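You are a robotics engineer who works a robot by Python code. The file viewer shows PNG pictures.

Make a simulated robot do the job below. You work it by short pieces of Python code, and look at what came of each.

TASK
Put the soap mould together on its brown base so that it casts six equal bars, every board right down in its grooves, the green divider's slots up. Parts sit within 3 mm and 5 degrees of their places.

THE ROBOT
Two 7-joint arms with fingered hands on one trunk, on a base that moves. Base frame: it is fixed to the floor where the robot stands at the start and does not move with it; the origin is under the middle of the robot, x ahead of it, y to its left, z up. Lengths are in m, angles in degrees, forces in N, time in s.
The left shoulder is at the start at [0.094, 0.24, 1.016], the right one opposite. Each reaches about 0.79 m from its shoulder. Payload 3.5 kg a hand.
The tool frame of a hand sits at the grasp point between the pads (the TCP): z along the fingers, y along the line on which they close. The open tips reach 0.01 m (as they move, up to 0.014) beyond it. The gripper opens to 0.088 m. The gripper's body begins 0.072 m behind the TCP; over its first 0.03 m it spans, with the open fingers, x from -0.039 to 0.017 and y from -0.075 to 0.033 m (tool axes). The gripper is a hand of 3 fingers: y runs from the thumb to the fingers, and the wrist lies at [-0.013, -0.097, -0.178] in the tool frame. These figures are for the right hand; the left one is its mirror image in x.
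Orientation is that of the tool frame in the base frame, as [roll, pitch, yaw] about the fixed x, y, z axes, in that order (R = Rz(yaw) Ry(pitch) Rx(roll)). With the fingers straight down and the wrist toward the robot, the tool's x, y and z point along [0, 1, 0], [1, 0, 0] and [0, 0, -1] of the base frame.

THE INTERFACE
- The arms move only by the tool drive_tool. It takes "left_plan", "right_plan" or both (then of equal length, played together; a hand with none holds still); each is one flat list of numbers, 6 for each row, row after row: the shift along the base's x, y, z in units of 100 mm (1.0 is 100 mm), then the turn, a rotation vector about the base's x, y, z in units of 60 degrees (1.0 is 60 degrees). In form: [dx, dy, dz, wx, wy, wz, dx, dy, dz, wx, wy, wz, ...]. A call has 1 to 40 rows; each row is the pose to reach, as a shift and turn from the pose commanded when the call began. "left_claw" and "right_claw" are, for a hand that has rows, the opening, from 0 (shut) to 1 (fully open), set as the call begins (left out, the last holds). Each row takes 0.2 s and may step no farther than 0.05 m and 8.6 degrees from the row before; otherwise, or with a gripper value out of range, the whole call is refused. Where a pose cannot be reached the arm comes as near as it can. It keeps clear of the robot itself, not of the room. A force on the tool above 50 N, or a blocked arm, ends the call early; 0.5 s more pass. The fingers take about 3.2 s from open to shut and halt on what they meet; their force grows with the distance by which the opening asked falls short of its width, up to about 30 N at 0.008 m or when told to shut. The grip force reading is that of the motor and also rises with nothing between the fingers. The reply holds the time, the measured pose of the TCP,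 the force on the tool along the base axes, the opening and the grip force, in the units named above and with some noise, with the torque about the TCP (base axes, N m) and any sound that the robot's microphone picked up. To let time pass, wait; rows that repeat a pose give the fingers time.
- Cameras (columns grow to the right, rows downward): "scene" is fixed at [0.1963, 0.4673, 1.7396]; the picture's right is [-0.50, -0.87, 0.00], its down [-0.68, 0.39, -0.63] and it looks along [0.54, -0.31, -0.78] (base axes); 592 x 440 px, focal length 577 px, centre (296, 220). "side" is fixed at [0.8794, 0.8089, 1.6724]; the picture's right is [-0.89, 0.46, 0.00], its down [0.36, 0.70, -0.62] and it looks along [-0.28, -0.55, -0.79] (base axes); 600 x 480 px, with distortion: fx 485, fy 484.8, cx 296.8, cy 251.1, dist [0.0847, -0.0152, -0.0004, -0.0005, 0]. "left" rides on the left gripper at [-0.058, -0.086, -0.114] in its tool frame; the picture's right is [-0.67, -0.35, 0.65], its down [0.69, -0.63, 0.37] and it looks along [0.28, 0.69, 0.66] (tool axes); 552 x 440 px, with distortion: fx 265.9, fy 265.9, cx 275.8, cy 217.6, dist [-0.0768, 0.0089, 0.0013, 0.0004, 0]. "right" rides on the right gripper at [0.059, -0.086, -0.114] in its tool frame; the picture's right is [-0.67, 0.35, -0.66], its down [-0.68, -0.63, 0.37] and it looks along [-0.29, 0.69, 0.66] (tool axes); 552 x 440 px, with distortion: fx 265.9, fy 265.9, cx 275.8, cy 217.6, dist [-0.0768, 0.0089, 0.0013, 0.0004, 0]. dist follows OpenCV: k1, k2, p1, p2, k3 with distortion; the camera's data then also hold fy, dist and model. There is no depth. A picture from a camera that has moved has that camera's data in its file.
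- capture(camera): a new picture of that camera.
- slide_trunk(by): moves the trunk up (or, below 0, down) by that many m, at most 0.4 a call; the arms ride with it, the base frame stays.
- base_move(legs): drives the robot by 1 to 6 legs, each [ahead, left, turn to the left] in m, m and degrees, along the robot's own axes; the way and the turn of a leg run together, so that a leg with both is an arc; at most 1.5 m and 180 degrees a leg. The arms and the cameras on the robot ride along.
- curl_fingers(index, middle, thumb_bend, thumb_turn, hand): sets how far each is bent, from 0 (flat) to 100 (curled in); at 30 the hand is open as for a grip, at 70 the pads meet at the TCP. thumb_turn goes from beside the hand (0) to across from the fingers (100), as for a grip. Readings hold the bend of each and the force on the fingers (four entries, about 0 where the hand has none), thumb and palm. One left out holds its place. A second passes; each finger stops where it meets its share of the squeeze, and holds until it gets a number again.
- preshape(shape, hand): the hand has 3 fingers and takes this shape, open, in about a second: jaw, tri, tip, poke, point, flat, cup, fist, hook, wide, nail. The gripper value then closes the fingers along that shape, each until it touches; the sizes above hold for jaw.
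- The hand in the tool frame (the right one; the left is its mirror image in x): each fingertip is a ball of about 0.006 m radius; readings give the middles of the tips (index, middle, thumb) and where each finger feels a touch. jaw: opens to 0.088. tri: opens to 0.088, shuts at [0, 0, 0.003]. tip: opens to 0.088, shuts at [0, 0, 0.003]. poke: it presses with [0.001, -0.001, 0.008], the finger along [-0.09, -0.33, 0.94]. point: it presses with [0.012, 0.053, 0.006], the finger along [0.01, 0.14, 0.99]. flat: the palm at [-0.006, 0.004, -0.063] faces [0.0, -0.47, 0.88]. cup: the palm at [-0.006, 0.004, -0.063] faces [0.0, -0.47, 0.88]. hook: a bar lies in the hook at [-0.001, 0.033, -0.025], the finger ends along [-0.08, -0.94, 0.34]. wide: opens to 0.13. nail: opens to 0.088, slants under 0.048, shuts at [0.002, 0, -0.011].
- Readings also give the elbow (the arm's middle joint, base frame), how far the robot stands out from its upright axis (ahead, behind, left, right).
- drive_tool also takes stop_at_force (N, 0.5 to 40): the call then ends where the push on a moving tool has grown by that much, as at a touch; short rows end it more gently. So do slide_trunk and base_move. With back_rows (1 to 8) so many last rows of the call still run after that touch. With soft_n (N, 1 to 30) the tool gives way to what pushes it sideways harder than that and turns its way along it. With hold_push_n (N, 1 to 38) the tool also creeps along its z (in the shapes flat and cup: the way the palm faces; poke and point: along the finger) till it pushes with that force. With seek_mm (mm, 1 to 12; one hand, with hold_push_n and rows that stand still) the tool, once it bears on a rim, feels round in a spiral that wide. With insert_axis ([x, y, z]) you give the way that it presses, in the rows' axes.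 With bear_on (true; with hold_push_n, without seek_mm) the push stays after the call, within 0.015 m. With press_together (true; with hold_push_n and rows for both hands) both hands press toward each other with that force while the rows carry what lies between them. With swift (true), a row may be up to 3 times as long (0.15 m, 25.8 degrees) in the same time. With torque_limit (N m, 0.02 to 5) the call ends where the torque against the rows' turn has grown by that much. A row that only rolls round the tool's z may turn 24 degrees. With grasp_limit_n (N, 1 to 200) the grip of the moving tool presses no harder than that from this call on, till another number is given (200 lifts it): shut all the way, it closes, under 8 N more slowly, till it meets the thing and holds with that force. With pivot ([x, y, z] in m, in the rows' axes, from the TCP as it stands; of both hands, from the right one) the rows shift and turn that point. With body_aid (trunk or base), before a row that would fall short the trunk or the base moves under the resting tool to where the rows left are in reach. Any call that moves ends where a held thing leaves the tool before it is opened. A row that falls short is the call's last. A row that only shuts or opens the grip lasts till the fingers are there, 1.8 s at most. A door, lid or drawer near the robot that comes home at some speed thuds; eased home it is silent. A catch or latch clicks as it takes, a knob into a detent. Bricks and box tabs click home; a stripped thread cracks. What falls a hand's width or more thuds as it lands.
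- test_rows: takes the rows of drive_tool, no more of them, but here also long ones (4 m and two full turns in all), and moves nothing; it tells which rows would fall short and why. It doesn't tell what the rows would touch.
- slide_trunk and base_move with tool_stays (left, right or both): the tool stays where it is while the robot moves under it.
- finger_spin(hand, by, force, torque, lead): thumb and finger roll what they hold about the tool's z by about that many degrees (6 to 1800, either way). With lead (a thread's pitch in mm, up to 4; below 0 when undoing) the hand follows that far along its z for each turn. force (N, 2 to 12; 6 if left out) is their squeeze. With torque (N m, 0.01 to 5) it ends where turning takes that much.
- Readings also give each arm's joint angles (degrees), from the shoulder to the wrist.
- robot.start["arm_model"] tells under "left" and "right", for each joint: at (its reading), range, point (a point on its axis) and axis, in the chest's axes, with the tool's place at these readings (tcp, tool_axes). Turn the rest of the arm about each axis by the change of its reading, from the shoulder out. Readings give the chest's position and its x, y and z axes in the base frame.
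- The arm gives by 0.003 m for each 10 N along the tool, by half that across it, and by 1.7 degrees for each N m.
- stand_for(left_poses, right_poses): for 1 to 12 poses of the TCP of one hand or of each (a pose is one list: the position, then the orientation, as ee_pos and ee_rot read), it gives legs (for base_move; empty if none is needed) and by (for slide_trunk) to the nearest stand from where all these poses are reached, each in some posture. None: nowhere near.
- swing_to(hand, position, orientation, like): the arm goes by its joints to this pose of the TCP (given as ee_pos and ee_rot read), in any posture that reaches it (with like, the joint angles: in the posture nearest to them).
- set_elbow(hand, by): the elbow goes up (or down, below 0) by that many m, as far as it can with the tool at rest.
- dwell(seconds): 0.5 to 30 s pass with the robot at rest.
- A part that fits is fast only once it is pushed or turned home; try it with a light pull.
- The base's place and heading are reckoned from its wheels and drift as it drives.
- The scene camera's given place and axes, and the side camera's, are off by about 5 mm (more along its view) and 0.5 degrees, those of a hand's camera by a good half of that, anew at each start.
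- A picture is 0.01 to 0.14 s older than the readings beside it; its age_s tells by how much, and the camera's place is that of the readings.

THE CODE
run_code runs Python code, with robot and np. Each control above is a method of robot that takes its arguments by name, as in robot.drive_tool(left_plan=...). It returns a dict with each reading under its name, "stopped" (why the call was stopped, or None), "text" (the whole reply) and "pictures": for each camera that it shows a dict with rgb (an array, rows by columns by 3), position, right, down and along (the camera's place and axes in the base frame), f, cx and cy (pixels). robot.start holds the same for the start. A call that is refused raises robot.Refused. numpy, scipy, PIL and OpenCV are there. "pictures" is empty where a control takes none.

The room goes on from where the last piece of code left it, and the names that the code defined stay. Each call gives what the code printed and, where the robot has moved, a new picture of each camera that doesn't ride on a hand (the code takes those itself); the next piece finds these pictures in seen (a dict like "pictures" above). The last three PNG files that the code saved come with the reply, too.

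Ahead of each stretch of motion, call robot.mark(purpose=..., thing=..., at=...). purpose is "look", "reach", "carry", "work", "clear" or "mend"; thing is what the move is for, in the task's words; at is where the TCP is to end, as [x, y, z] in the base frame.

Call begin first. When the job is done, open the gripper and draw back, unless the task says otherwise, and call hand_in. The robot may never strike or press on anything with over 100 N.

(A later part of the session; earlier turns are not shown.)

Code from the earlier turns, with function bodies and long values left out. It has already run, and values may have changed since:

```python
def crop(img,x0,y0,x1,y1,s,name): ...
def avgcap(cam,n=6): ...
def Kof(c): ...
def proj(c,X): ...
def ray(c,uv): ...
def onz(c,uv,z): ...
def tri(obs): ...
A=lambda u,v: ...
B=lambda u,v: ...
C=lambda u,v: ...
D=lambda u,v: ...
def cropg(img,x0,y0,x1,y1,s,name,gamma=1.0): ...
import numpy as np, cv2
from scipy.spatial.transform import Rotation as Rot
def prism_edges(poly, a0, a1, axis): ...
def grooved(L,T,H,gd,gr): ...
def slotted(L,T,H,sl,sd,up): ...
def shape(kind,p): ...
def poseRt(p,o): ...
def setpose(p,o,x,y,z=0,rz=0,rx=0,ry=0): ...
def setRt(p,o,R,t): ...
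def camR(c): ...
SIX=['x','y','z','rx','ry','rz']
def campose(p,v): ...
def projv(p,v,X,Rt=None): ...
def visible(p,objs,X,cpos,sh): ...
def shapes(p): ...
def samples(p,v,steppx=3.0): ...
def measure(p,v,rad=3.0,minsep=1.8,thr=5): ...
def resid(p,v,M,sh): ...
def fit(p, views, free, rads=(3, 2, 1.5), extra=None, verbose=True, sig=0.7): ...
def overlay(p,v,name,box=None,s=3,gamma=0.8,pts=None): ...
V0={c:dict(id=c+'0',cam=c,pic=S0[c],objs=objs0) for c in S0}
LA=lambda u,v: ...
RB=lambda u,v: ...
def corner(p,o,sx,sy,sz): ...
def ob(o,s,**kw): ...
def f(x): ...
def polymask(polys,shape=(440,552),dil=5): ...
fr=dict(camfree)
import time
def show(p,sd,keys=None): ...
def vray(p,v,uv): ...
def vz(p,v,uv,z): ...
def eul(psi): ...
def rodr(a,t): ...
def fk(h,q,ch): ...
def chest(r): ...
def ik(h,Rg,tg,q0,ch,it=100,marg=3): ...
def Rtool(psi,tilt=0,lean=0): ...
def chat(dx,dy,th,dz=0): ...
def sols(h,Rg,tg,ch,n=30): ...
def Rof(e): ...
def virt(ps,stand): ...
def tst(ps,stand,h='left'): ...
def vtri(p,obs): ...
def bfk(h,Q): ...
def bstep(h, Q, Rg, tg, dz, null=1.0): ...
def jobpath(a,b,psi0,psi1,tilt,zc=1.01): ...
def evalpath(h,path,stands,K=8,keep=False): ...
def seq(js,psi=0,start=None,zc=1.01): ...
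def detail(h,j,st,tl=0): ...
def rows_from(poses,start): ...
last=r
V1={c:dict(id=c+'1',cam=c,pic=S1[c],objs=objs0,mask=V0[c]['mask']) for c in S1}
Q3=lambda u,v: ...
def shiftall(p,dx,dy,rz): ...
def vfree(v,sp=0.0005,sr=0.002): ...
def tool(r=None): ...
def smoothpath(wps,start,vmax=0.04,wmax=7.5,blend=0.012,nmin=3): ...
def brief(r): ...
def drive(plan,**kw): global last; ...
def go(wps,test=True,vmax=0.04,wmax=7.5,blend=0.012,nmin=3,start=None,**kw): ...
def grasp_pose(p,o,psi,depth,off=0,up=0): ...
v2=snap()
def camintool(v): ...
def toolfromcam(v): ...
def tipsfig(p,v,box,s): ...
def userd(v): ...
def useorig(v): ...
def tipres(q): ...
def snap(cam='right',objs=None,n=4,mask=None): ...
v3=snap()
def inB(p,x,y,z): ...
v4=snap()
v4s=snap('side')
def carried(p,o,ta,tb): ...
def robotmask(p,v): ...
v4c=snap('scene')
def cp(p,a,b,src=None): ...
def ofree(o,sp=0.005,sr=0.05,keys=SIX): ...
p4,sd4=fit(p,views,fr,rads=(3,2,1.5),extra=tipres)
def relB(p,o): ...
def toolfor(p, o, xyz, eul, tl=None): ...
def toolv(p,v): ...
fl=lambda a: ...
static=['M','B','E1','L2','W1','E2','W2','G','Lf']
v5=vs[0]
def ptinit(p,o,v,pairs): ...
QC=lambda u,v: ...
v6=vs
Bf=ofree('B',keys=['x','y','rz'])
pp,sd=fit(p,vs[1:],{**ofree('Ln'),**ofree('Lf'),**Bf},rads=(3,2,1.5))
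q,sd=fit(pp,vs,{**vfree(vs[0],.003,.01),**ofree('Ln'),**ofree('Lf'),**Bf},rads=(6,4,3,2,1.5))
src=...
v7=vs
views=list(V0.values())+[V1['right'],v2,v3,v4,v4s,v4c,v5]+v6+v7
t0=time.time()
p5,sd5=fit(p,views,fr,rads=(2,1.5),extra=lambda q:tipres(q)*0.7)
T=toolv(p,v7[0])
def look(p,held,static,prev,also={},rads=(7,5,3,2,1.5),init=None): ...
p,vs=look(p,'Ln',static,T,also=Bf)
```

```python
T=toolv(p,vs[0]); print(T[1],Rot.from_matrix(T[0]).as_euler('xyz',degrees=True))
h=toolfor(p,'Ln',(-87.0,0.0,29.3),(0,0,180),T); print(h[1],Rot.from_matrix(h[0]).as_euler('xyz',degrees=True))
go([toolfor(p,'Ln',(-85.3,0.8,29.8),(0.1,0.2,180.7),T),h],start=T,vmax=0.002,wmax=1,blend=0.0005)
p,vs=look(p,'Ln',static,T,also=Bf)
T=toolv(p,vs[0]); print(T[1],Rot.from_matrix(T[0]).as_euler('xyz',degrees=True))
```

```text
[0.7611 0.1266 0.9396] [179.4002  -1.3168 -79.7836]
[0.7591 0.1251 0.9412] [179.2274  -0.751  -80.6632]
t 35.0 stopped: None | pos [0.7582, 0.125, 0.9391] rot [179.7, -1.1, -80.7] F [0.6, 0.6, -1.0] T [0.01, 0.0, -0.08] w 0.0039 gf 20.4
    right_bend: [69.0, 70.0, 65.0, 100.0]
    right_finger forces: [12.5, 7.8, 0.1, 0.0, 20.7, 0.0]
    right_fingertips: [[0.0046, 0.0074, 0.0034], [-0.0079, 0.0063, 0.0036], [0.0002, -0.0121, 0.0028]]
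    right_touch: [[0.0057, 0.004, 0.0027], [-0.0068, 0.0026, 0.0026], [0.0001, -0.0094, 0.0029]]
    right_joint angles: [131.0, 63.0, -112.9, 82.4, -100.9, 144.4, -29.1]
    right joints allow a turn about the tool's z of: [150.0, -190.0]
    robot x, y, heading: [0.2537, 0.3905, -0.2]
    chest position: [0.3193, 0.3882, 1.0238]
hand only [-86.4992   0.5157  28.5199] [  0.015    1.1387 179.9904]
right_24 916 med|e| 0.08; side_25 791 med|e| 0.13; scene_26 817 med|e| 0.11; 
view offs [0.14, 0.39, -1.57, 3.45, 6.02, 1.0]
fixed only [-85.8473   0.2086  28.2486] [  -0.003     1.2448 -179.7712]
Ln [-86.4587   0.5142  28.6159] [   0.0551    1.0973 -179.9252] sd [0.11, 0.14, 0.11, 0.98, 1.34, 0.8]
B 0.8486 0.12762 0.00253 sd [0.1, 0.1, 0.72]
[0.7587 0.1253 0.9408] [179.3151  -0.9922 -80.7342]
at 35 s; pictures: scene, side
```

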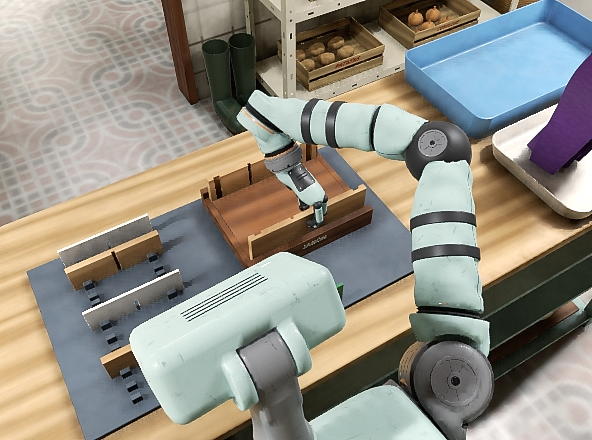

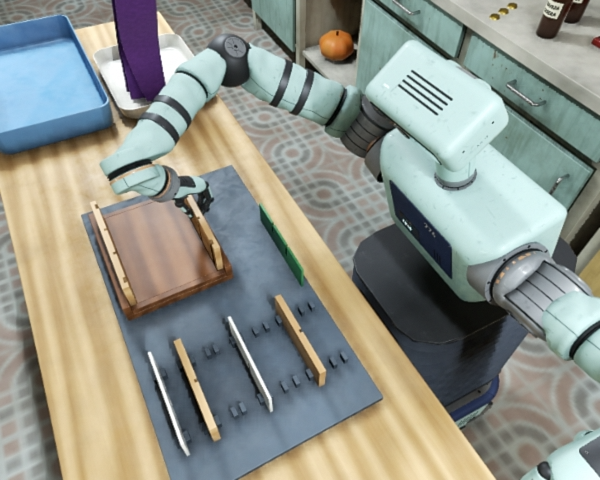

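```python
go([(T[0],T[1]+[0,-0.0006,-0.001],3),(T[0],T[1]+[0,-0.0006,-0.006]),(T[0],T[1]+[0.0008,-0.0005,-0.0145])],start=T,vmax=0.0035,blend=0.0005,stop_at_force=5)
p,vs=look(p,'Ln',static,T,also=Bf)
T=toolv(p,vs[0]); print(T[1],Rot.from_matrix(T[0]).as_euler('xyz',degrees=True))
overlay(p,vs[0],'a.png',(20,60,440,440),3)
```

```text
t 36.7 stopped: stopped in row 6 (right hand): the force on the tool changed by as much as was asked; the commanded pose now lies on the row's line, as far along as the tool got | pos [0.7589, 0.1234, 0.9318] rot [179.7, -1.0, -80.6] F [0.9, -1.1, -0.5] T [0.05, -0.01, -0.06] w 0.0041 gf 19.8
    right_bend: [69.0, 70.0, 65.0, 100.0]
    right_finger forces: [11.8, 7.9, 0.0, 0.0, 21.0, 0.0]
    right_fingertips: [[0.0046, 0.0074, 0.0034], [-0.0079, 0.0063, 0.0036], [0.0002, -0.0121, 0.0028]]
    right_touch: [[0.0049, 0.0041, 0.0035], [-0.0072, 0.002, 0.0028], [0.0006, -0.0091, 0.0024]]
    right_joint angles: [129.8, 63.2, -112.2, 82.9, -100.6, 143.2, -27.9]
    right joints allow a turn about the tool's z of: [150.0, -200.0]
    robot x, y, heading: [0.2537, 0.3905, -0.2]
    chest position: [0.3193, 0.3879, 1.0238]
    stopped in row 6 (right hand): the force on the tool changed by as much as was asked; the commanded pose now lies on the row's line, as far along as the tool got
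hand only [-88.0569   1.7261  21.3888] [ -2.5413   1.8566 179.8766]
right_27 778 med|e| 0.14; side_28 796 med|e| 0.14; scene_29 790 med|e| 0.15; 
view offs [0.81, -0.91, -0.1, -1.07, 6.02, 3.61]
fixed only [-86.3279   1.6948  20.9608] [ -2.8016   1.5058 179.8518]
Ln [-87.6115   1.6986  21.5314] [ -2.6718   1.2965 179.5872] sd [0.16, 0.16, 0.13, 1.1, 2.05, 0.94]
B 0.84917 0.12766 0.00859 sd [0.14, 0.11, 1.1]
[0.7578 0.1238 0.9332] [179.4498  -0.9071 -80.903 ]
at 37 s; pictures: scene, side, a.png
```

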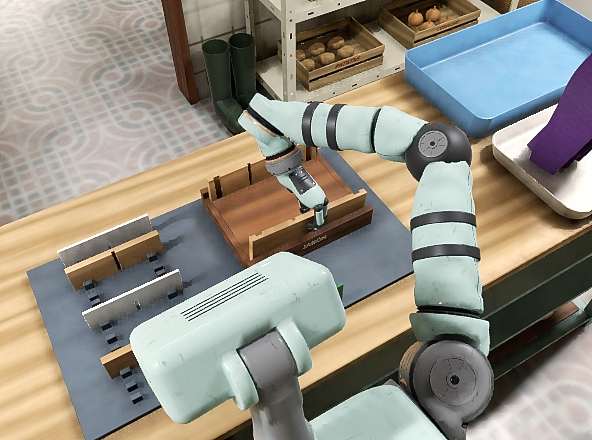

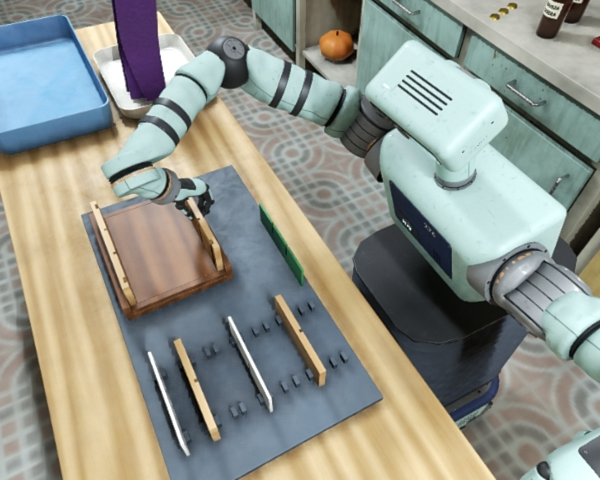

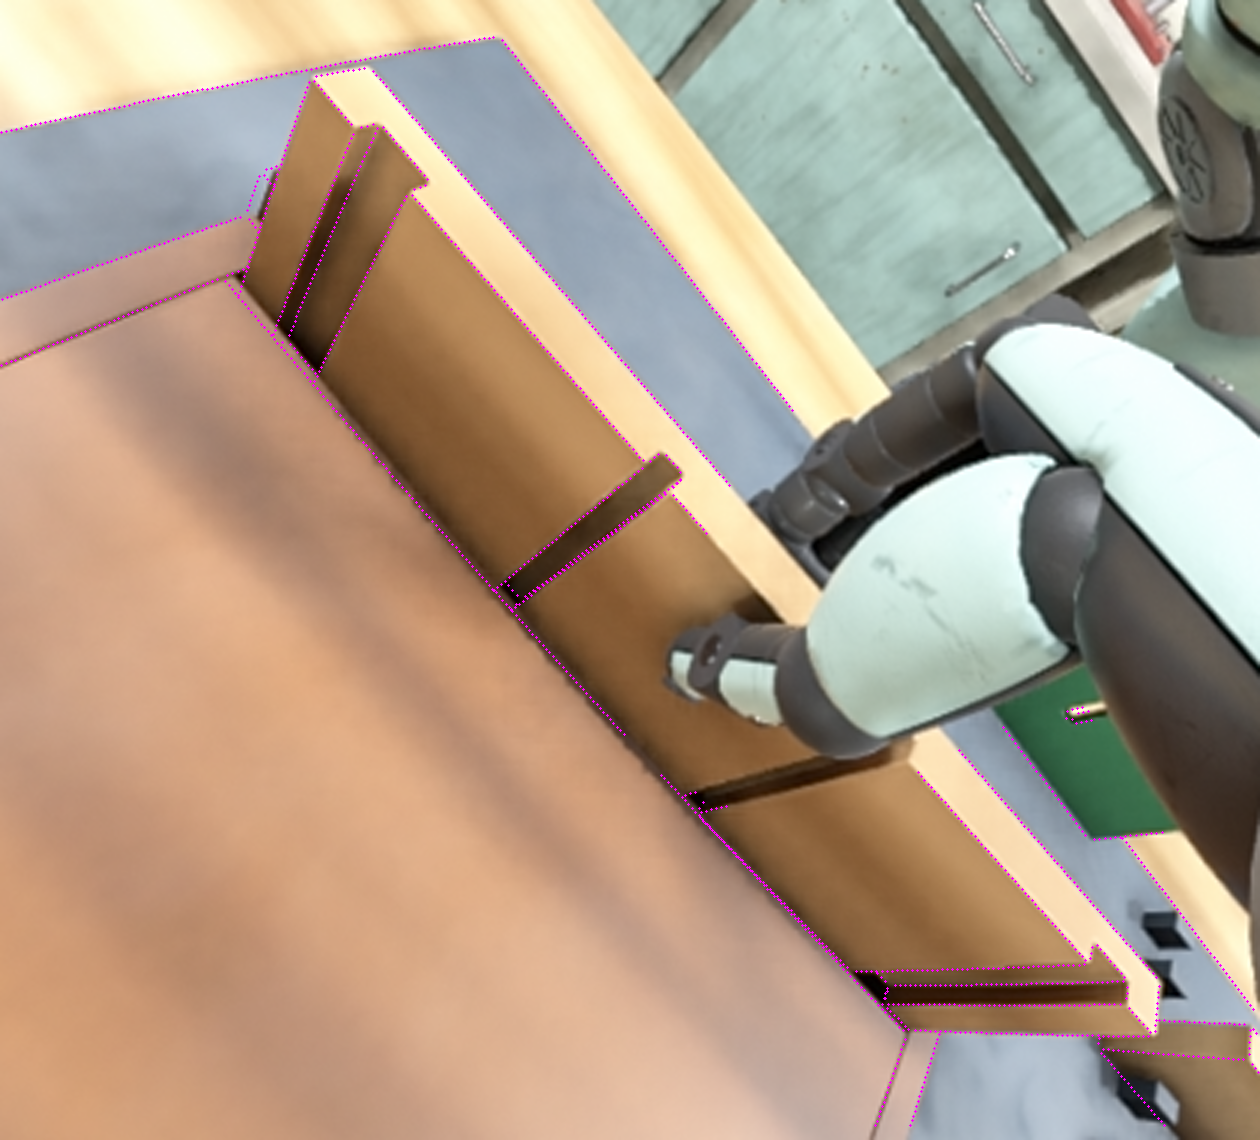

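```python
cp(p,'B','B',p5)
p,_=fit(p,vs[1:],ofree('Ln'),rads=(3,2,1.5)); p,_=fit(p,vs[:1],vfree(vs[0],.0015,.004),rads=(5,3,2)); p,sd=fit(p,vs,{**vfree(vs[0],.0015,.004),**ofree('Ln')},rads=(2,1.5)); print(relB(p,'Ln'))
T=toolv(p,vs[0]); x_,e_=relB(p,'Ln')
robot.mark(purpose='work',thing='second long side board',at=fl(T[1]+[0,0,-0.006]))
go([toolfor(p,'Ln',(x_[0],-0.3,x_[2]+0.3),e_,T),toolfor(p,'Ln',(-86.2,0,14.5),(0,0.3,180),T)],start=T,vmax=0.0018,wmax=1,blend=0.0002,stop_at_force=6)
p,vs=look(p,'Ln',static,T)
T=toolv(p,vs[0]); print(T[1],Rot.from_matrix(T[0]).as_euler('xyz',degrees=True))
overlay(p,vs[0],'a.png',(20,60,440,440),3)
```

```text
side_28 798 med|e| 0.13; scene_29 814 med|e| 0.11; 
right_27 795 med|e| 0.25; 
right_27 792 med|e| 0.12; side_28 794 med|e| 0.13; scene_29 789 med|e| 0.11; 
(array([-86.5012,   1.4387,  21.4036]), array([ -2.6787,   1.3617, 179.9719]))
t 38.3 stopped: stopped in row 5 (right hand): the force on the tool changed by as much as was asked; the commanded pose now lies on the row's line, as far along as the tool got | pos [0.7583, 0.1226, 0.9327] rot [179.0, -2.0, -81.0] F [1.6, -1.7, -0.5] T [0.04, -0.04, -0.04] w 0.004 gf 19.9
    right_bend: [69.0, 70.0, 65.0, 100.0]
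    right_finger forces: [11.9, 8.0, 0.0, 0.0, 21.5, 0.1]
    right_fingertips: [[0.0046, 0.0074, 0.0034], [-0.0079, 0.0063, 0.0036], [-0.0002, -0.012, 0.0023]]
    right_touch: [[0.0044, 0.0039, 0.0032], [-0.007, 0.0021, 0.0024], [0.0001, -0.0091, 0.0037]]
    right_joint angles: [130.0, 62.6, -112.9, 82.6, -101.0, 143.8, -28.0]
    right joints allow a turn about the tool's z of: [150.0, -200.0]
    robot x, y, heading: [0.2537, 0.3905, -0.2]
    chest position: [0.3194, 0.388, 1.0238]
    stopped in row 5 (right hand): the force on the tool changed by as much as was asked; the commanded pose now lies on the row's line, as far along as the tool got
hand only [-86.3354   0.8971  20.8958] [ -2.4337   1.9253 179.9507]
right_30 775 med|e| 0.10; side_31 793 med|e| 0.13; scene_32 787 med|e| 0.11; 
view offs [-0.15, 0.87, 0.11, 1.56, 5.23, -1.29]
fixed only [-85.7195   0.6081  20.3978] [  -2.5152    1.9948 -179.8909]
Ln [-86.2974   0.897   20.9328] [ -2.4223   1.8908 179.9694] sd [0.13, 0.09, 0.11, 0.99, 2.19, 0.83]
[0.7582 0.1236 0.9328] [178.7559  -1.7919 -81.0053]
at 38 s; pictures: scene, side, a.png
```

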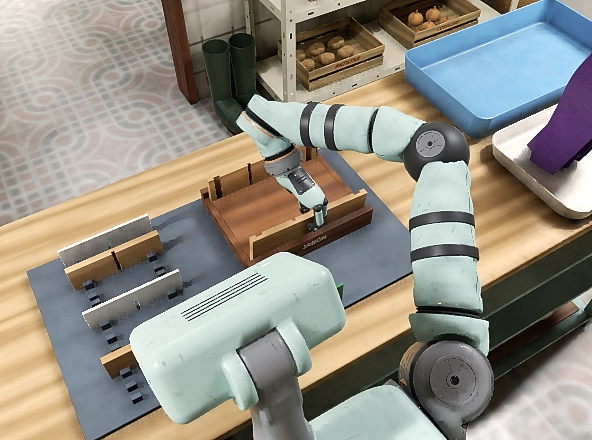

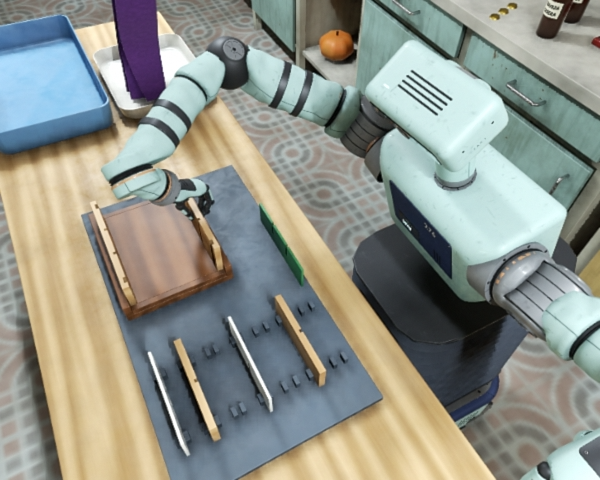

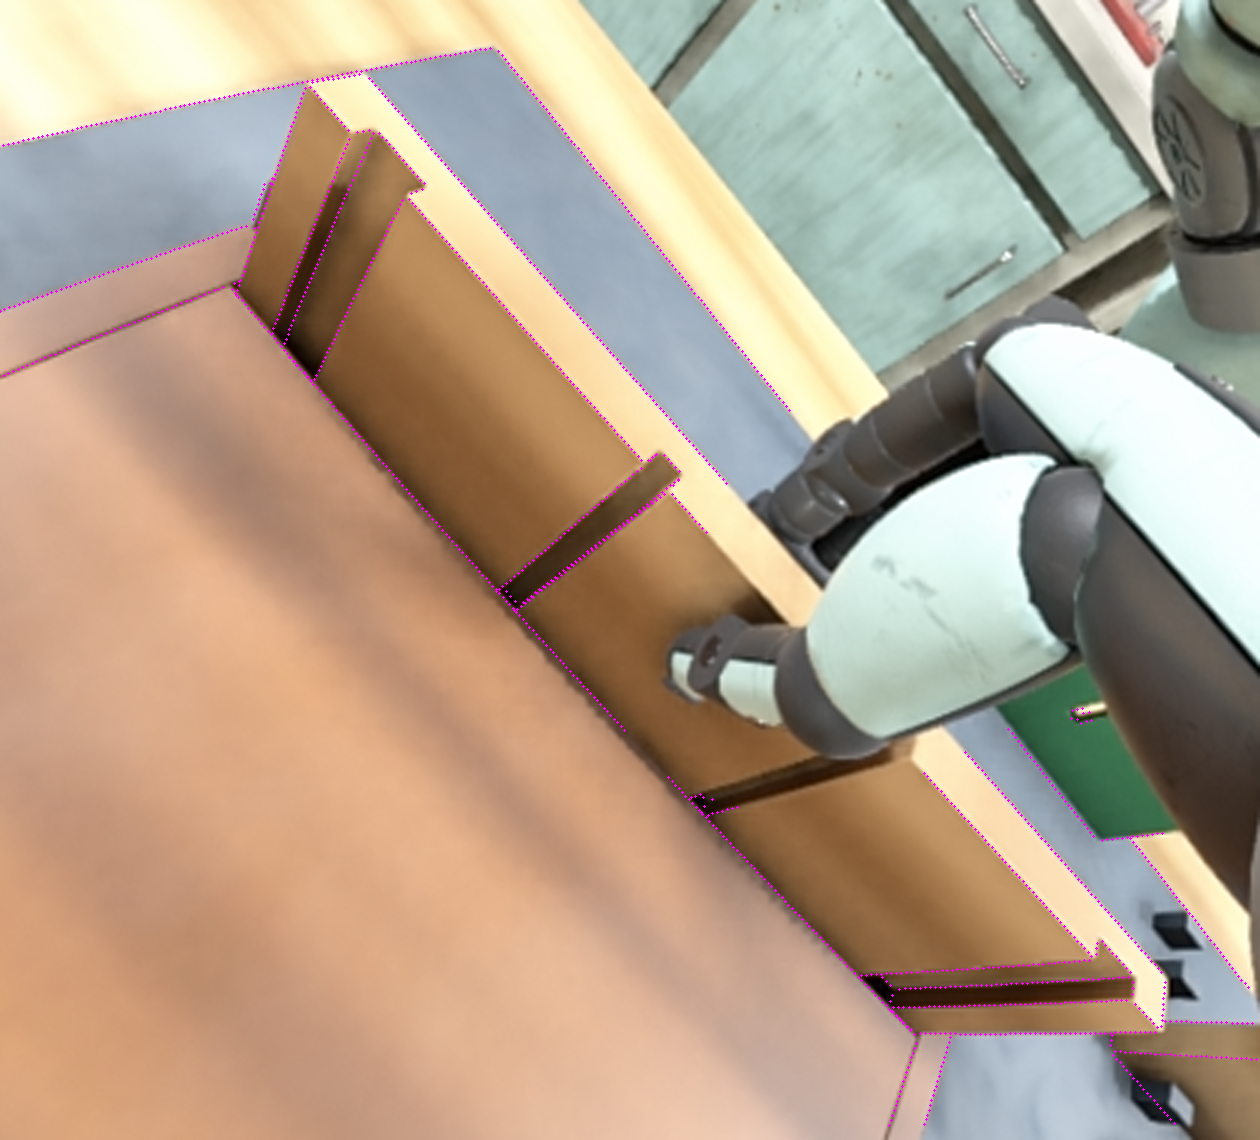

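```python
h=toolfor(p,'Ln',(-86.2,-0.6,14.6),(0,0,180),T); print(h[1]-T[1])
go([(T[0],T[1]+[0.0012,-0.0007,-0.0005]),h],start=T,vmax=0.0018,wmax=1,blend=0.0002,stop_at_force=9)
p,vs=look(p,'Ln',static,T)
T=toolv(p,vs[0]); print(T[1],Rot.from_matrix(T[0]).as_euler('xyz',degrees=True))
overlay(p,vs[0],'a.png',(20,60,440,440),3)
```

```text
[ 0.0017  0.0006 -0.0061]
t 39.7 stopped: None | pos [0.7602, 0.1251, 0.9277] rot [176.4, -4.0, -80.8] F [1.0, 0.0, 2.4] T [0.04, -0.04, -0.07] w 0.0041 gf 20.8
    right_bend: [69.0, 70.0, 65.0, 100.0]
    right_finger forces: [12.5, 8.3, 0.0, 0.0, 21.5, 0.0]
    right_fingertips: [[0.0046, 0.0074, 0.0034], [-0.0079, 0.0063, 0.0036], [-0.0002, -0.012, 0.0023]]
    right_touch: [[0.005, 0.0036, 0.0034], [-0.007, 0.0024, 0.0033], [0.0003, -0.0094, 0.0025]]
    right_joint angles: [130.1, 59.7, -115.8, 80.2, -102.2, 146.2, -30.5]
    right joints allow a turn about the tool's z of: [150.0, -200.0]
    robot x, y, heading: [0.2537, 0.3905, -0.2]
    chest position: [0.318, 0.39, 1.0243]
hand only [-89.9452  -0.2879  15.677 ] [   0.1653    0.3033 -179.836 ]
right_33 730 med|e| 0.12; side_34 770 med|e| 0.13; scene_35 749 med|e| 0.13; 
view offs [2.58, -3.19, 3.42, -4.02, -8.87, -0.86]
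fixed only [-86.2444  -0.4675  15.6655] [  -0.0658    0.2475 -179.9045]
Ln [-89.916   -0.2154  15.848 ] [   0.1662    0.2695 -179.8506] sd [0.15, 0.11, 0.14, 1.2, 2.48, 1.16]
[0.756  0.1244 0.9276] [176.9117  -4.2008 -80.7223]
at 40 s; pictures: scene, side, a.png
```

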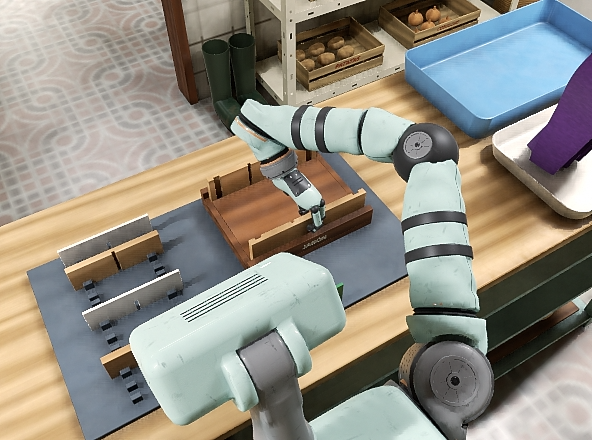

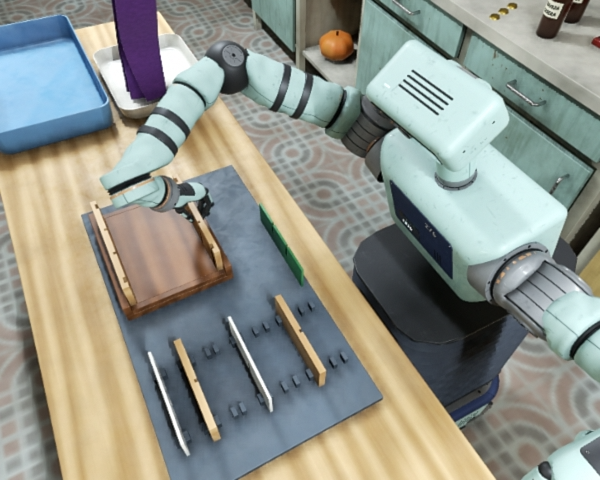

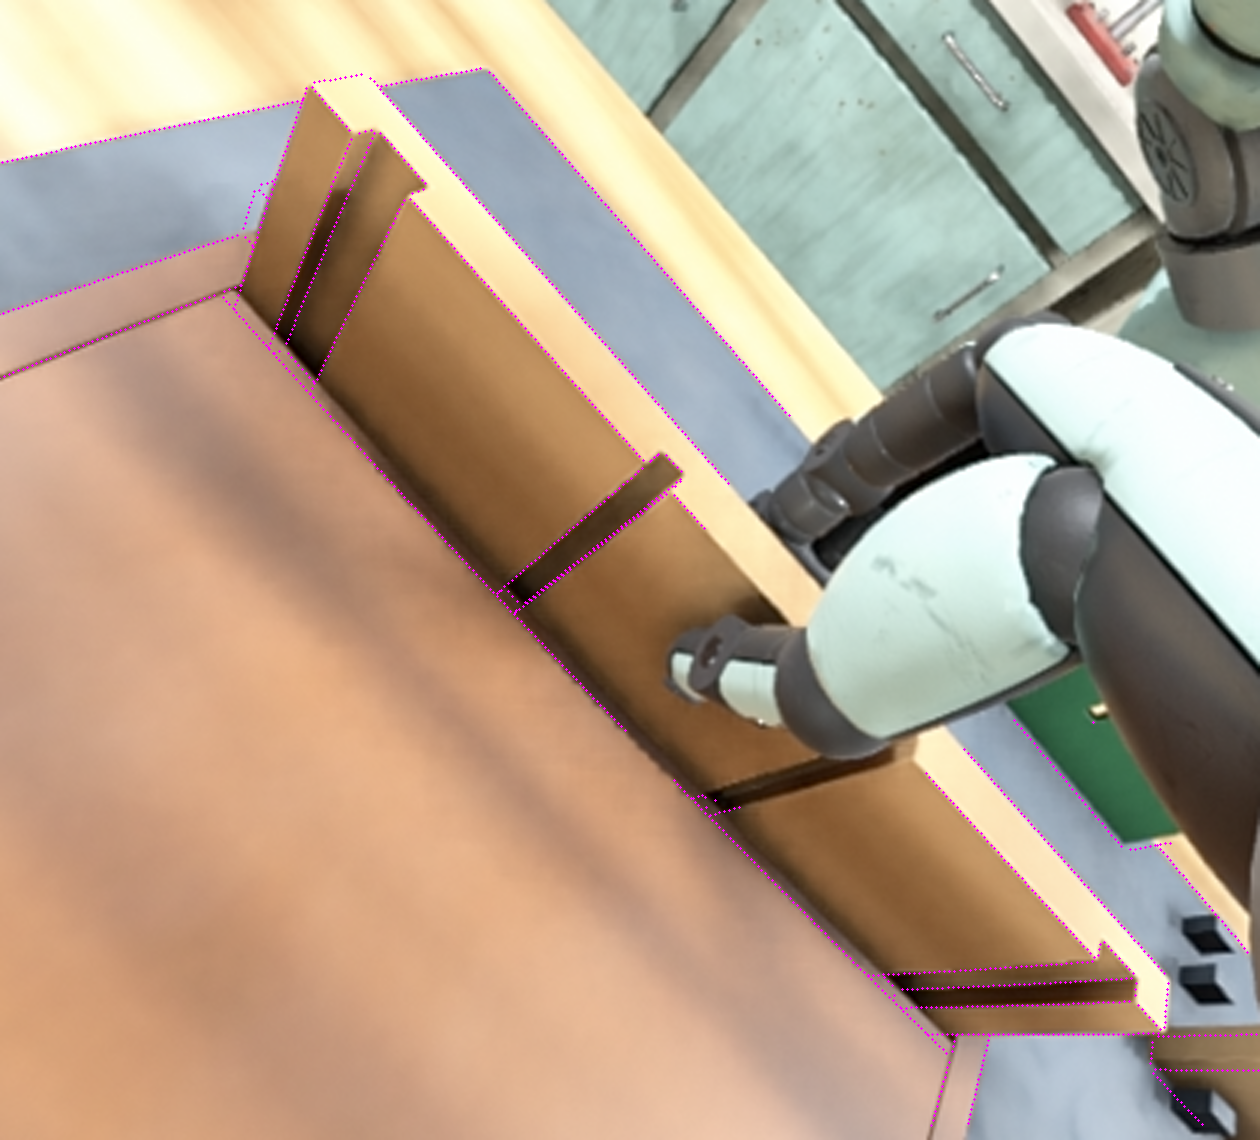

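```python
def score(p,v):
    M=measure(p,v,1.5); e=resid(p,v,M,shapes(p)); return float((M[:,7]*np.exp(-0.5*(e/0.4)**2)).sum())
def look(p,held,static,prev,also={},search=False):
    ob_=static+([held] if held else []); vs=[snap('right',ob_)]
    q=carried(p,held,prev,tool()) if held else dict(p); f0={**vfree(vs[0],.001,.003),**(ofree(held) if held else {})}
    cands=[]
    if search:
        Rt,tt=tool()
        for yaw in (-12,-8,-4,0,4,8,12):
            for tl in (-6,0,6):
                c=carried(q,held,(Rt,tt),(Rt@Rot.from_euler('zx',[yaw,tl],degrees=True).as_matrix(),tt))
                w=dict(vs[0],objs=[held]); c,_=fit(c,[w],ofree(held),rads=(8,5,3),verbose=False); cands.append((score(c,w),c))
        q=max(cands,key=lambda c:c[0])[1]; print('search',sorted([round(c[0]) for c in cands])[::-1][:8]); cands=[]
    for rads in ((2.5,2,1.5),(4,3,2,1.5),(7,5,3,2,1.5)):
        c,_=fit(q,vs,f0,rads=rads,verbose=False); cands.append((score(c,vs[0]),c))
    q=max(cands,key=lambda c:c[0])[1]; print('scores',[round(c[0]) for c in cands])
    if held: print('hand only',*relB(q,held))
    for c in ('side','scene'):
        v=snap(c,ob_); v['mask']=robotmask(q,v); vs.append(v)
    q,sd=fit(q,vs,{**vfree(vs[0],.0015,.004),**(ofree(held) if held else {}),**also},rads=(2.5,2,1.5))
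    print('view offs',[round(float(q['v_%s.%s'%(vs[0]['id'],k)]*1e3),2) for k in SIX])
    if held:
        pp,_=fit(q,vs[1:],ofree(held),rads=(2,1.5),verbose=False); print('fixed only',*relB(pp,held))
        print(held,*relB(q,held),'sd',[round(float(sd[held+'.'+k]*1e3),2) for k in SIX])
    for o in sorted({k.split('.')[0] for k in also if '.' in k}): print(o,*(relB(q,o) if o!='B' else [round(float(q['B.'+k]),5) for k in ('x','y','rz')]),'sd',[round(float(sd[k]*1e3),2) for k in sd if k.startswith(o+'.')])
    T_=toolv(q,vs[0]); print('tool by vision',T_[1],Rot.from_matrix(T_[0]).as_euler('xyz',degrees=True))
    return q,vs
def place(p,o,xyz,eul):
    RB,tB=poseRt(p,'B'); setRt(p,o,RB@Rot.from_euler('xyz',eul,degrees=True).as_matrix(),RB@(np.array(xyz)*1e-3)+tB)
place(p,'Ln',(-86.25,-0.4,15.55),(0,0,180.0)); static.append('Ln')
T=(tool()[0],np.array([0.7598,0.1246,0.9270]))
robot.mark(purpose='clear',thing='second long side board',at=fl(T[1]+[0,0,0.05]))
drive([0]*6,right_claw=0.4)
g=grasp_pose(p,'E1',-180,0.016,-0.0025); g=(g[0],g[1]-g[0][:,1]*0.0002)
robot.mark(purpose='reach',thing='first end board',at=fl(g[1]))
go([(T[0],T[1]+[0,0,0.055],1.3),(g[0],g[1]+[0,0,0.075]),(g[0],g[1],2.2)],start=T)
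XY=['x','y','rz']
p,vs=look(p,None,static,None,also={**ofree('Lf',keys=XY),**ofree('Ln',keys=XY)})
T=toolv(p,vs[0]); print('err in tool',T[0].T@(g[1]-T[1])*1e3,Rot.from_matrix(g[0]@T[0].T).as_rotvec(degrees=True))
overlay(p,vs[0],'a.png',(20,60,440,440),3); overlay(p,vs[1],'b.png',(60,160,250,330),6)
```

```text
t 42.0 stopped: None | pos [0.7599, 0.1239, 0.9268] rot [176.3, -4.0, -80.7] F [0.2, -0.1, -0.4] T [-0.01, 0.01, 0.0] w 0.0336 gf 0.1
    right_mean force: [0.09, 0.51, 0.43]
    right_bend: [54.0, 54.0, 55.0, 100.0]
    right_finger forces: [0.0, 0.0, 0.0, 0.1, 0.0, 0.0]
    right_fingertips: [[0.0058, 0.024, 0.0037], [-0.0086, 0.0242, 0.0031], [-0.0002, -0.0252, 0.0028]]
    right_joint angles: [130.3, 59.6, -116.0, 80.1, -102.3, 146.3, -30.8]
    right joints allow a turn about the tool's z of: [150.0, -190.0]
    robot x, y, heading: [0.2537, 0.3905, -0.2]
    chest position: [0.3183, 0.3895, 1.0242]
t 46.3 stopped: None | pos [0.6951, 0.4514, 0.9009] rot [-180.0, -0.4, -89.3] F [-0.3, 0.4, 0.5] T [-0.03, 0.0, 0.0] w 0.0337 gf 0.0
    right_bend: [54.0, 54.0, 55.0, 100.0]
    right_finger forces: [0.1, 0.0, 0.0, 0.0, 0.0, 0.0]
    right_fingertips: [[0.0058, 0.024, 0.0037], [-0.0086, 0.0242, 0.0031], [-0.0002, -0.0252, 0.0028]]
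    right_joint angles: [122.5, 22.7, -88.2, 69.5, -76.9, 118.8, 29.1]
    right joints allow a turn about the tool's z of: [90.0, -40.0]
    robot x, y, heading: [0.2537, 0.3905, -0.2]
    chest position: [0.3189, 0.3911, 1.0241]
scores [329, 331, 332]
right_36 574 med|e| 0.34; side_37 693 med|e| 0.12; scene_38 387 med|e| 0.11; 
view offs [-0.89, -0.69, -0.61, -0.69, 0.42, -5.12]
Lf [85.6426  0.3852 15.5932] [0.     0.     0.0114] sd [0.19, 0.42, 2.72]
Ln [-86.3324  -0.5848  15.55  ] [   0.        0.     -179.7819] sd [0.46, 0.6, 5.82]
tool by vision [0.6954 0.4504 0.9011] [-179.9072   -0.1677  -89.1401]
err in tool [-0.4004 -0.3393 -0.9662] [ 0.1668  0.0944 -0.6365]
at 46 s; pictures: scene, side, a.png, b.png
```

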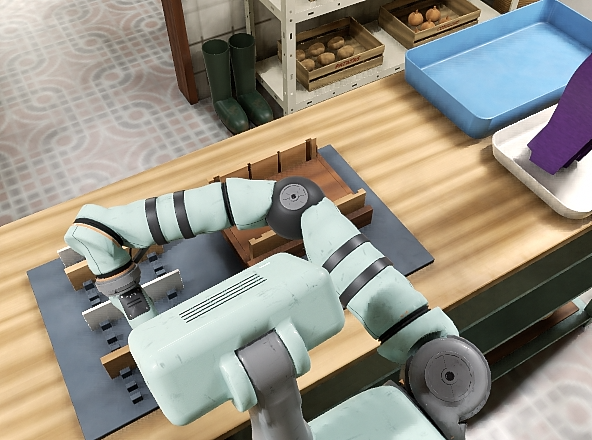

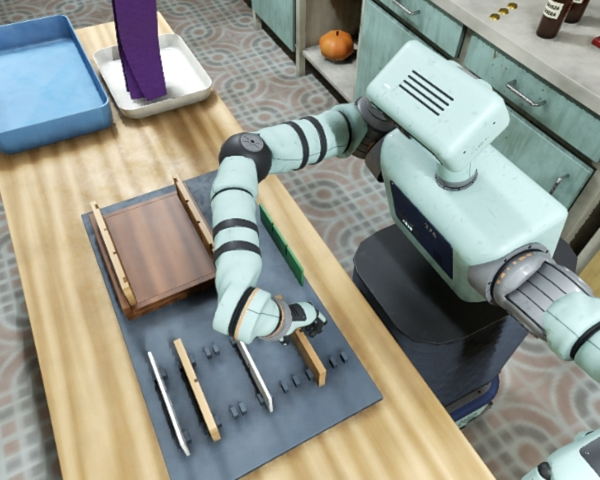

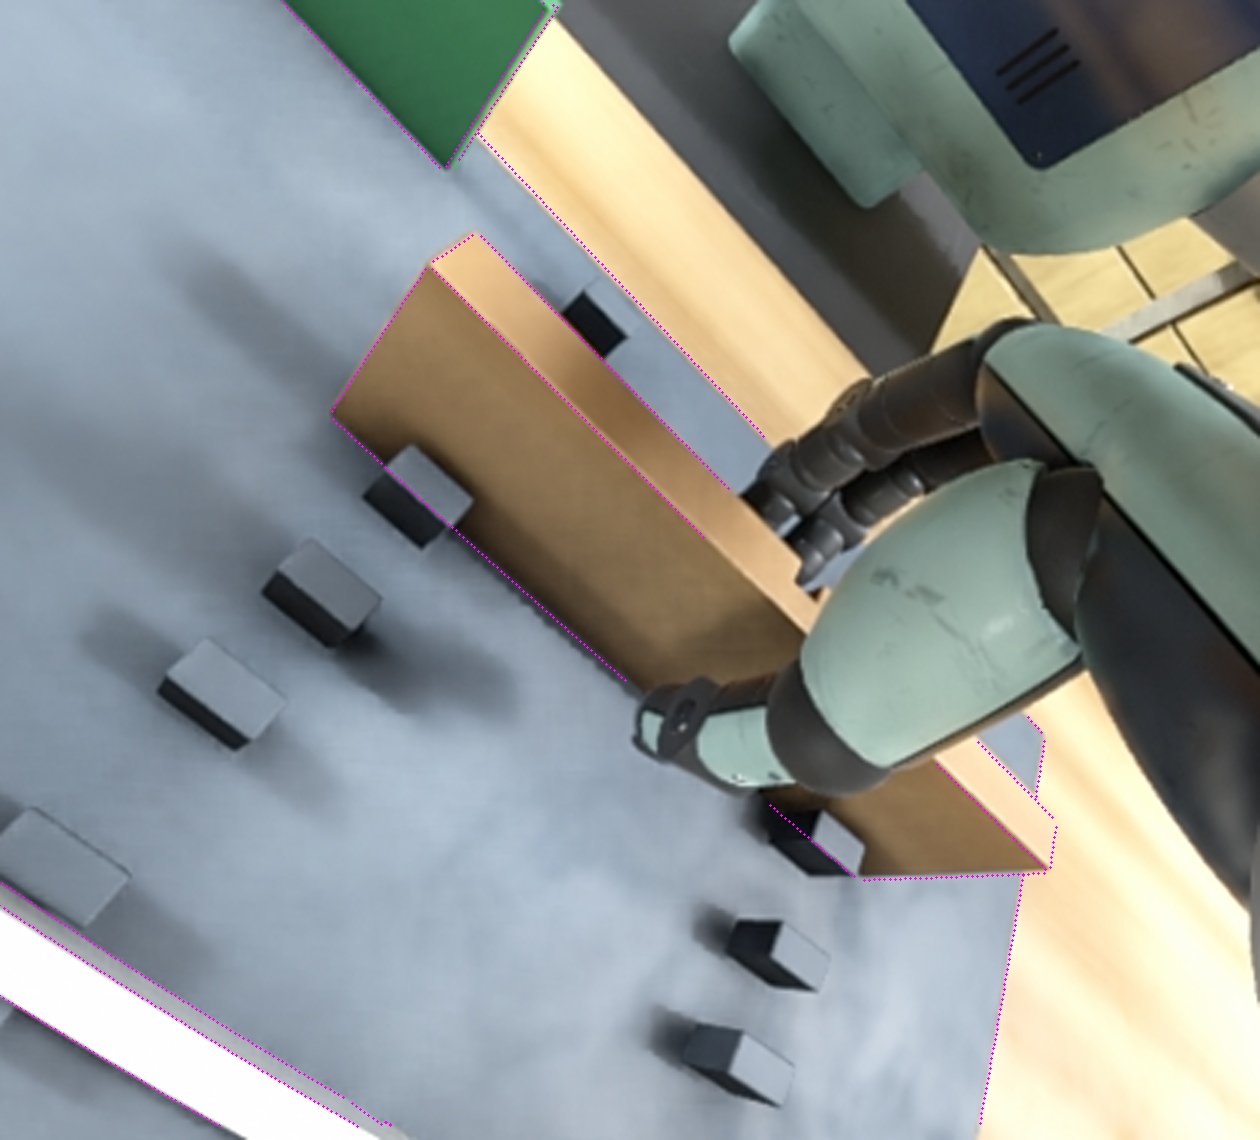

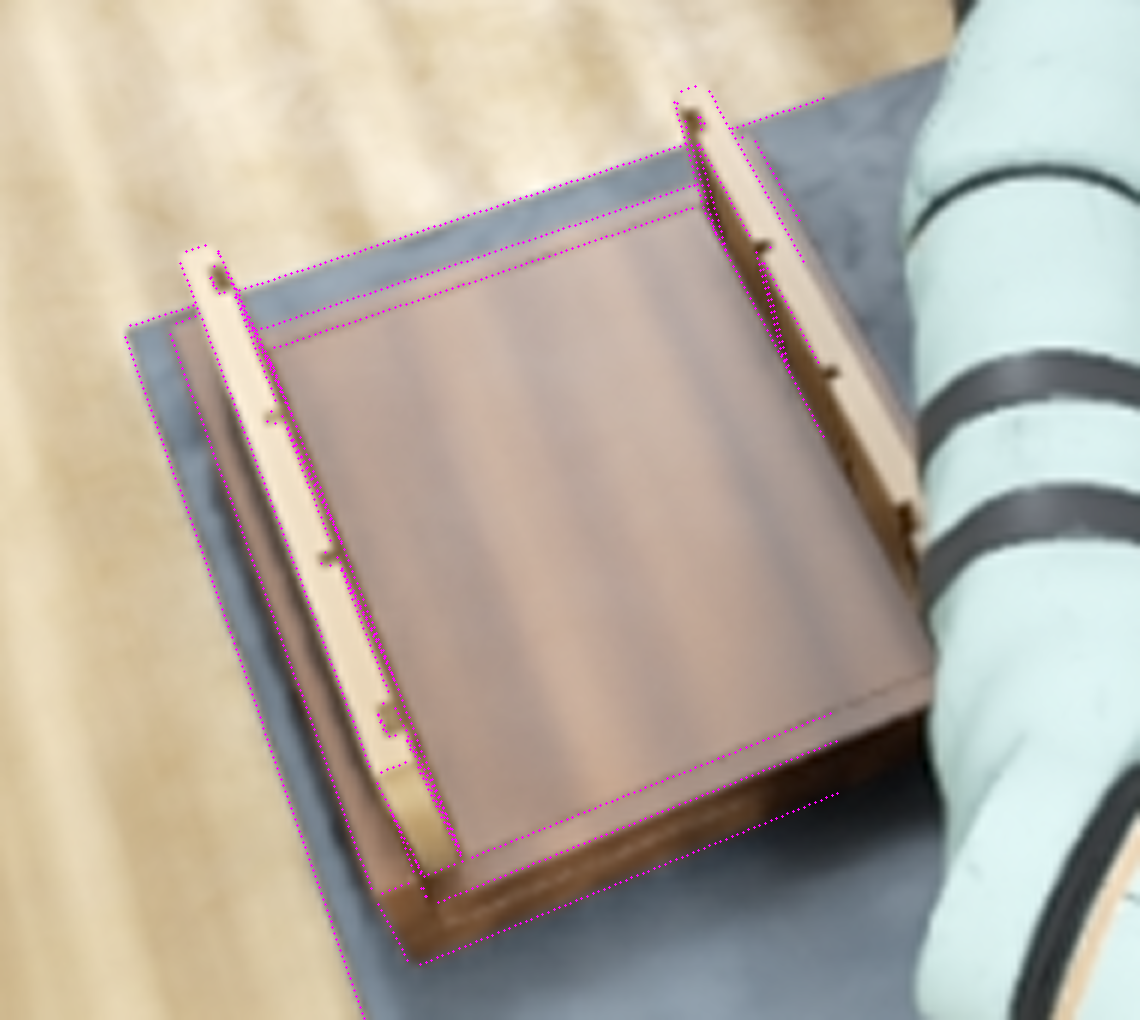

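```python
drive([0]*6,right_claw=0.0,grasp_limit_n=14)
assert last['right_gripper_force']>9 and last['right_finger forces'][4]>7
cp(p,'E1','El'); static.remove('E1')
h=toolfor(p,'El',(-0.3,101,95),(0,0,89.6),T)
robot.mark(purpose='carry',thing='first end board',at=fl(h[1]-[0,0,0.067]))
go([(T[0],T[1]+[0,0,0.02],2.5),(T[0],T[1]+[0,0,0.10]),(h[0],np.r_[h[1][:2],1.025]),(h[0],h[1],1.5)],start=T)
p,vs=look(p,'El',static,T,search=True,also={**ofree('Lf',keys=XY),**ofree('Ln',keys=XY)})
overlay(p,vs[0],'a.png',(20,60,440,440),3); overlay(p,vs[1],'b.png',(60,160,250,330),6); overlay(p,vs[2],'c.png',(180,120,400,300),5)
```

```text
t 48.1 stopped: None | pos [0.6949, 0.4512, 0.901] rot [-180.0, -0.4, -89.3] F [-0.5, 0.2, 0.1] T [0.01, 0.03, 0.05] w 0.002 gf 13.7
    right_mean force: [-0.28, 0.38, 0.38]
    right_bend: [65.0, 68.0, 69.0, 100.0]
    right_finger forces: [11.4, 4.2, 0.1, 0.0, 14.8, 0.0]
    right_fingertips: [[0.0017, 0.0078, 0.0046], [-0.0095, 0.0085, 0.0026], [-0.0005, -0.0112, 0.0032]]
    right_touch: [[0.0027, 0.0047, 0.0049], [-0.0094, 0.0055, 0.0029], [-0.0007, -0.0064, 0.0034]]
    right_joint angles: [122.5, 22.6, -88.3, 69.5, -76.9, 118.9, 29.1]
    right joints allow a turn about the tool's z of: [90.0, -40.0]
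    robot x, y, heading: [0.2537, 0.3905, -0.2]
    chest position: [0.3187, 0.3909, 1.0241]
t 52.2 stopped: None | pos [0.8498, 0.2284, 0.9978] rot [179.9, 0.0, 0.2] F [0.6, 0.2, -0.8] T [0.0, -0.01, 0.0] w 0.0028 gf 13.6
    right_bend: [66.0, 67.0, 67.0, 100.0]
    right_finger forces: [10.0, 5.9, 0.0, 0.0, 16.0, 0.0]
    right_fingertips: [[0.0061, 0.0069, 0.0039], [-0.0099, 0.0099, 0.0029], [-0.0019, -0.0106, 0.0031]]
    right_touch: [[0.0058, 0.004, 0.0035], [-0.01, 0.0063, 0.0029], [-0.0018, -0.007, 0.0033]]
    right_joint angles: [146.7, 37.9, -124.2, 72.7, -109.2, 125.8, -91.1]
    right joints allow a turn about the tool's z of: [40.0, -120.0]
    robot x, y, heading: [0.2537, 0.3905, -0.2]
    chest position: [0.3189, 0.3906, 1.0241]
search [160, 160, 160, 160, 160, 160, 160, 160]
scores [735, 734, 734]
hand only [ -2.1611 102.6664  95.1139] [ 1.4607 -0.358  96.4073]
right_39 988 med|e| 0.18; side_40 706 med|e| 0.15; scene_41 682 med|e| 0.13; 
view offs [-1.3, -0.39, 0.02, -2.21, -1.55, -0.3]
fixed only [ -1.6374 102.0489  94.3525] [ 1.3432 -0.3646 96.5505]
El [ -2.4139 102.5566  95.1961] [ 1.3833 -0.4023 96.4253] sd [0.18, 0.18, 0.34, 3.64, 2.66, 2.47]
Lf [85.4243  0.1439 15.5932] [0.     0.     0.0601] sd [0.12, 0.18, 1.08]
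Ln [-86.1679  -0.5974  15.55  ] [   0.        0.     -179.6408] sd [0.31, 0.14, 3.58]
tool by vision [0.8509 0.2289 0.9968] [-179.9498    0.0005    0.1605]
at 52 s; pictures: scene, side, a.png, b.png, c.png
```

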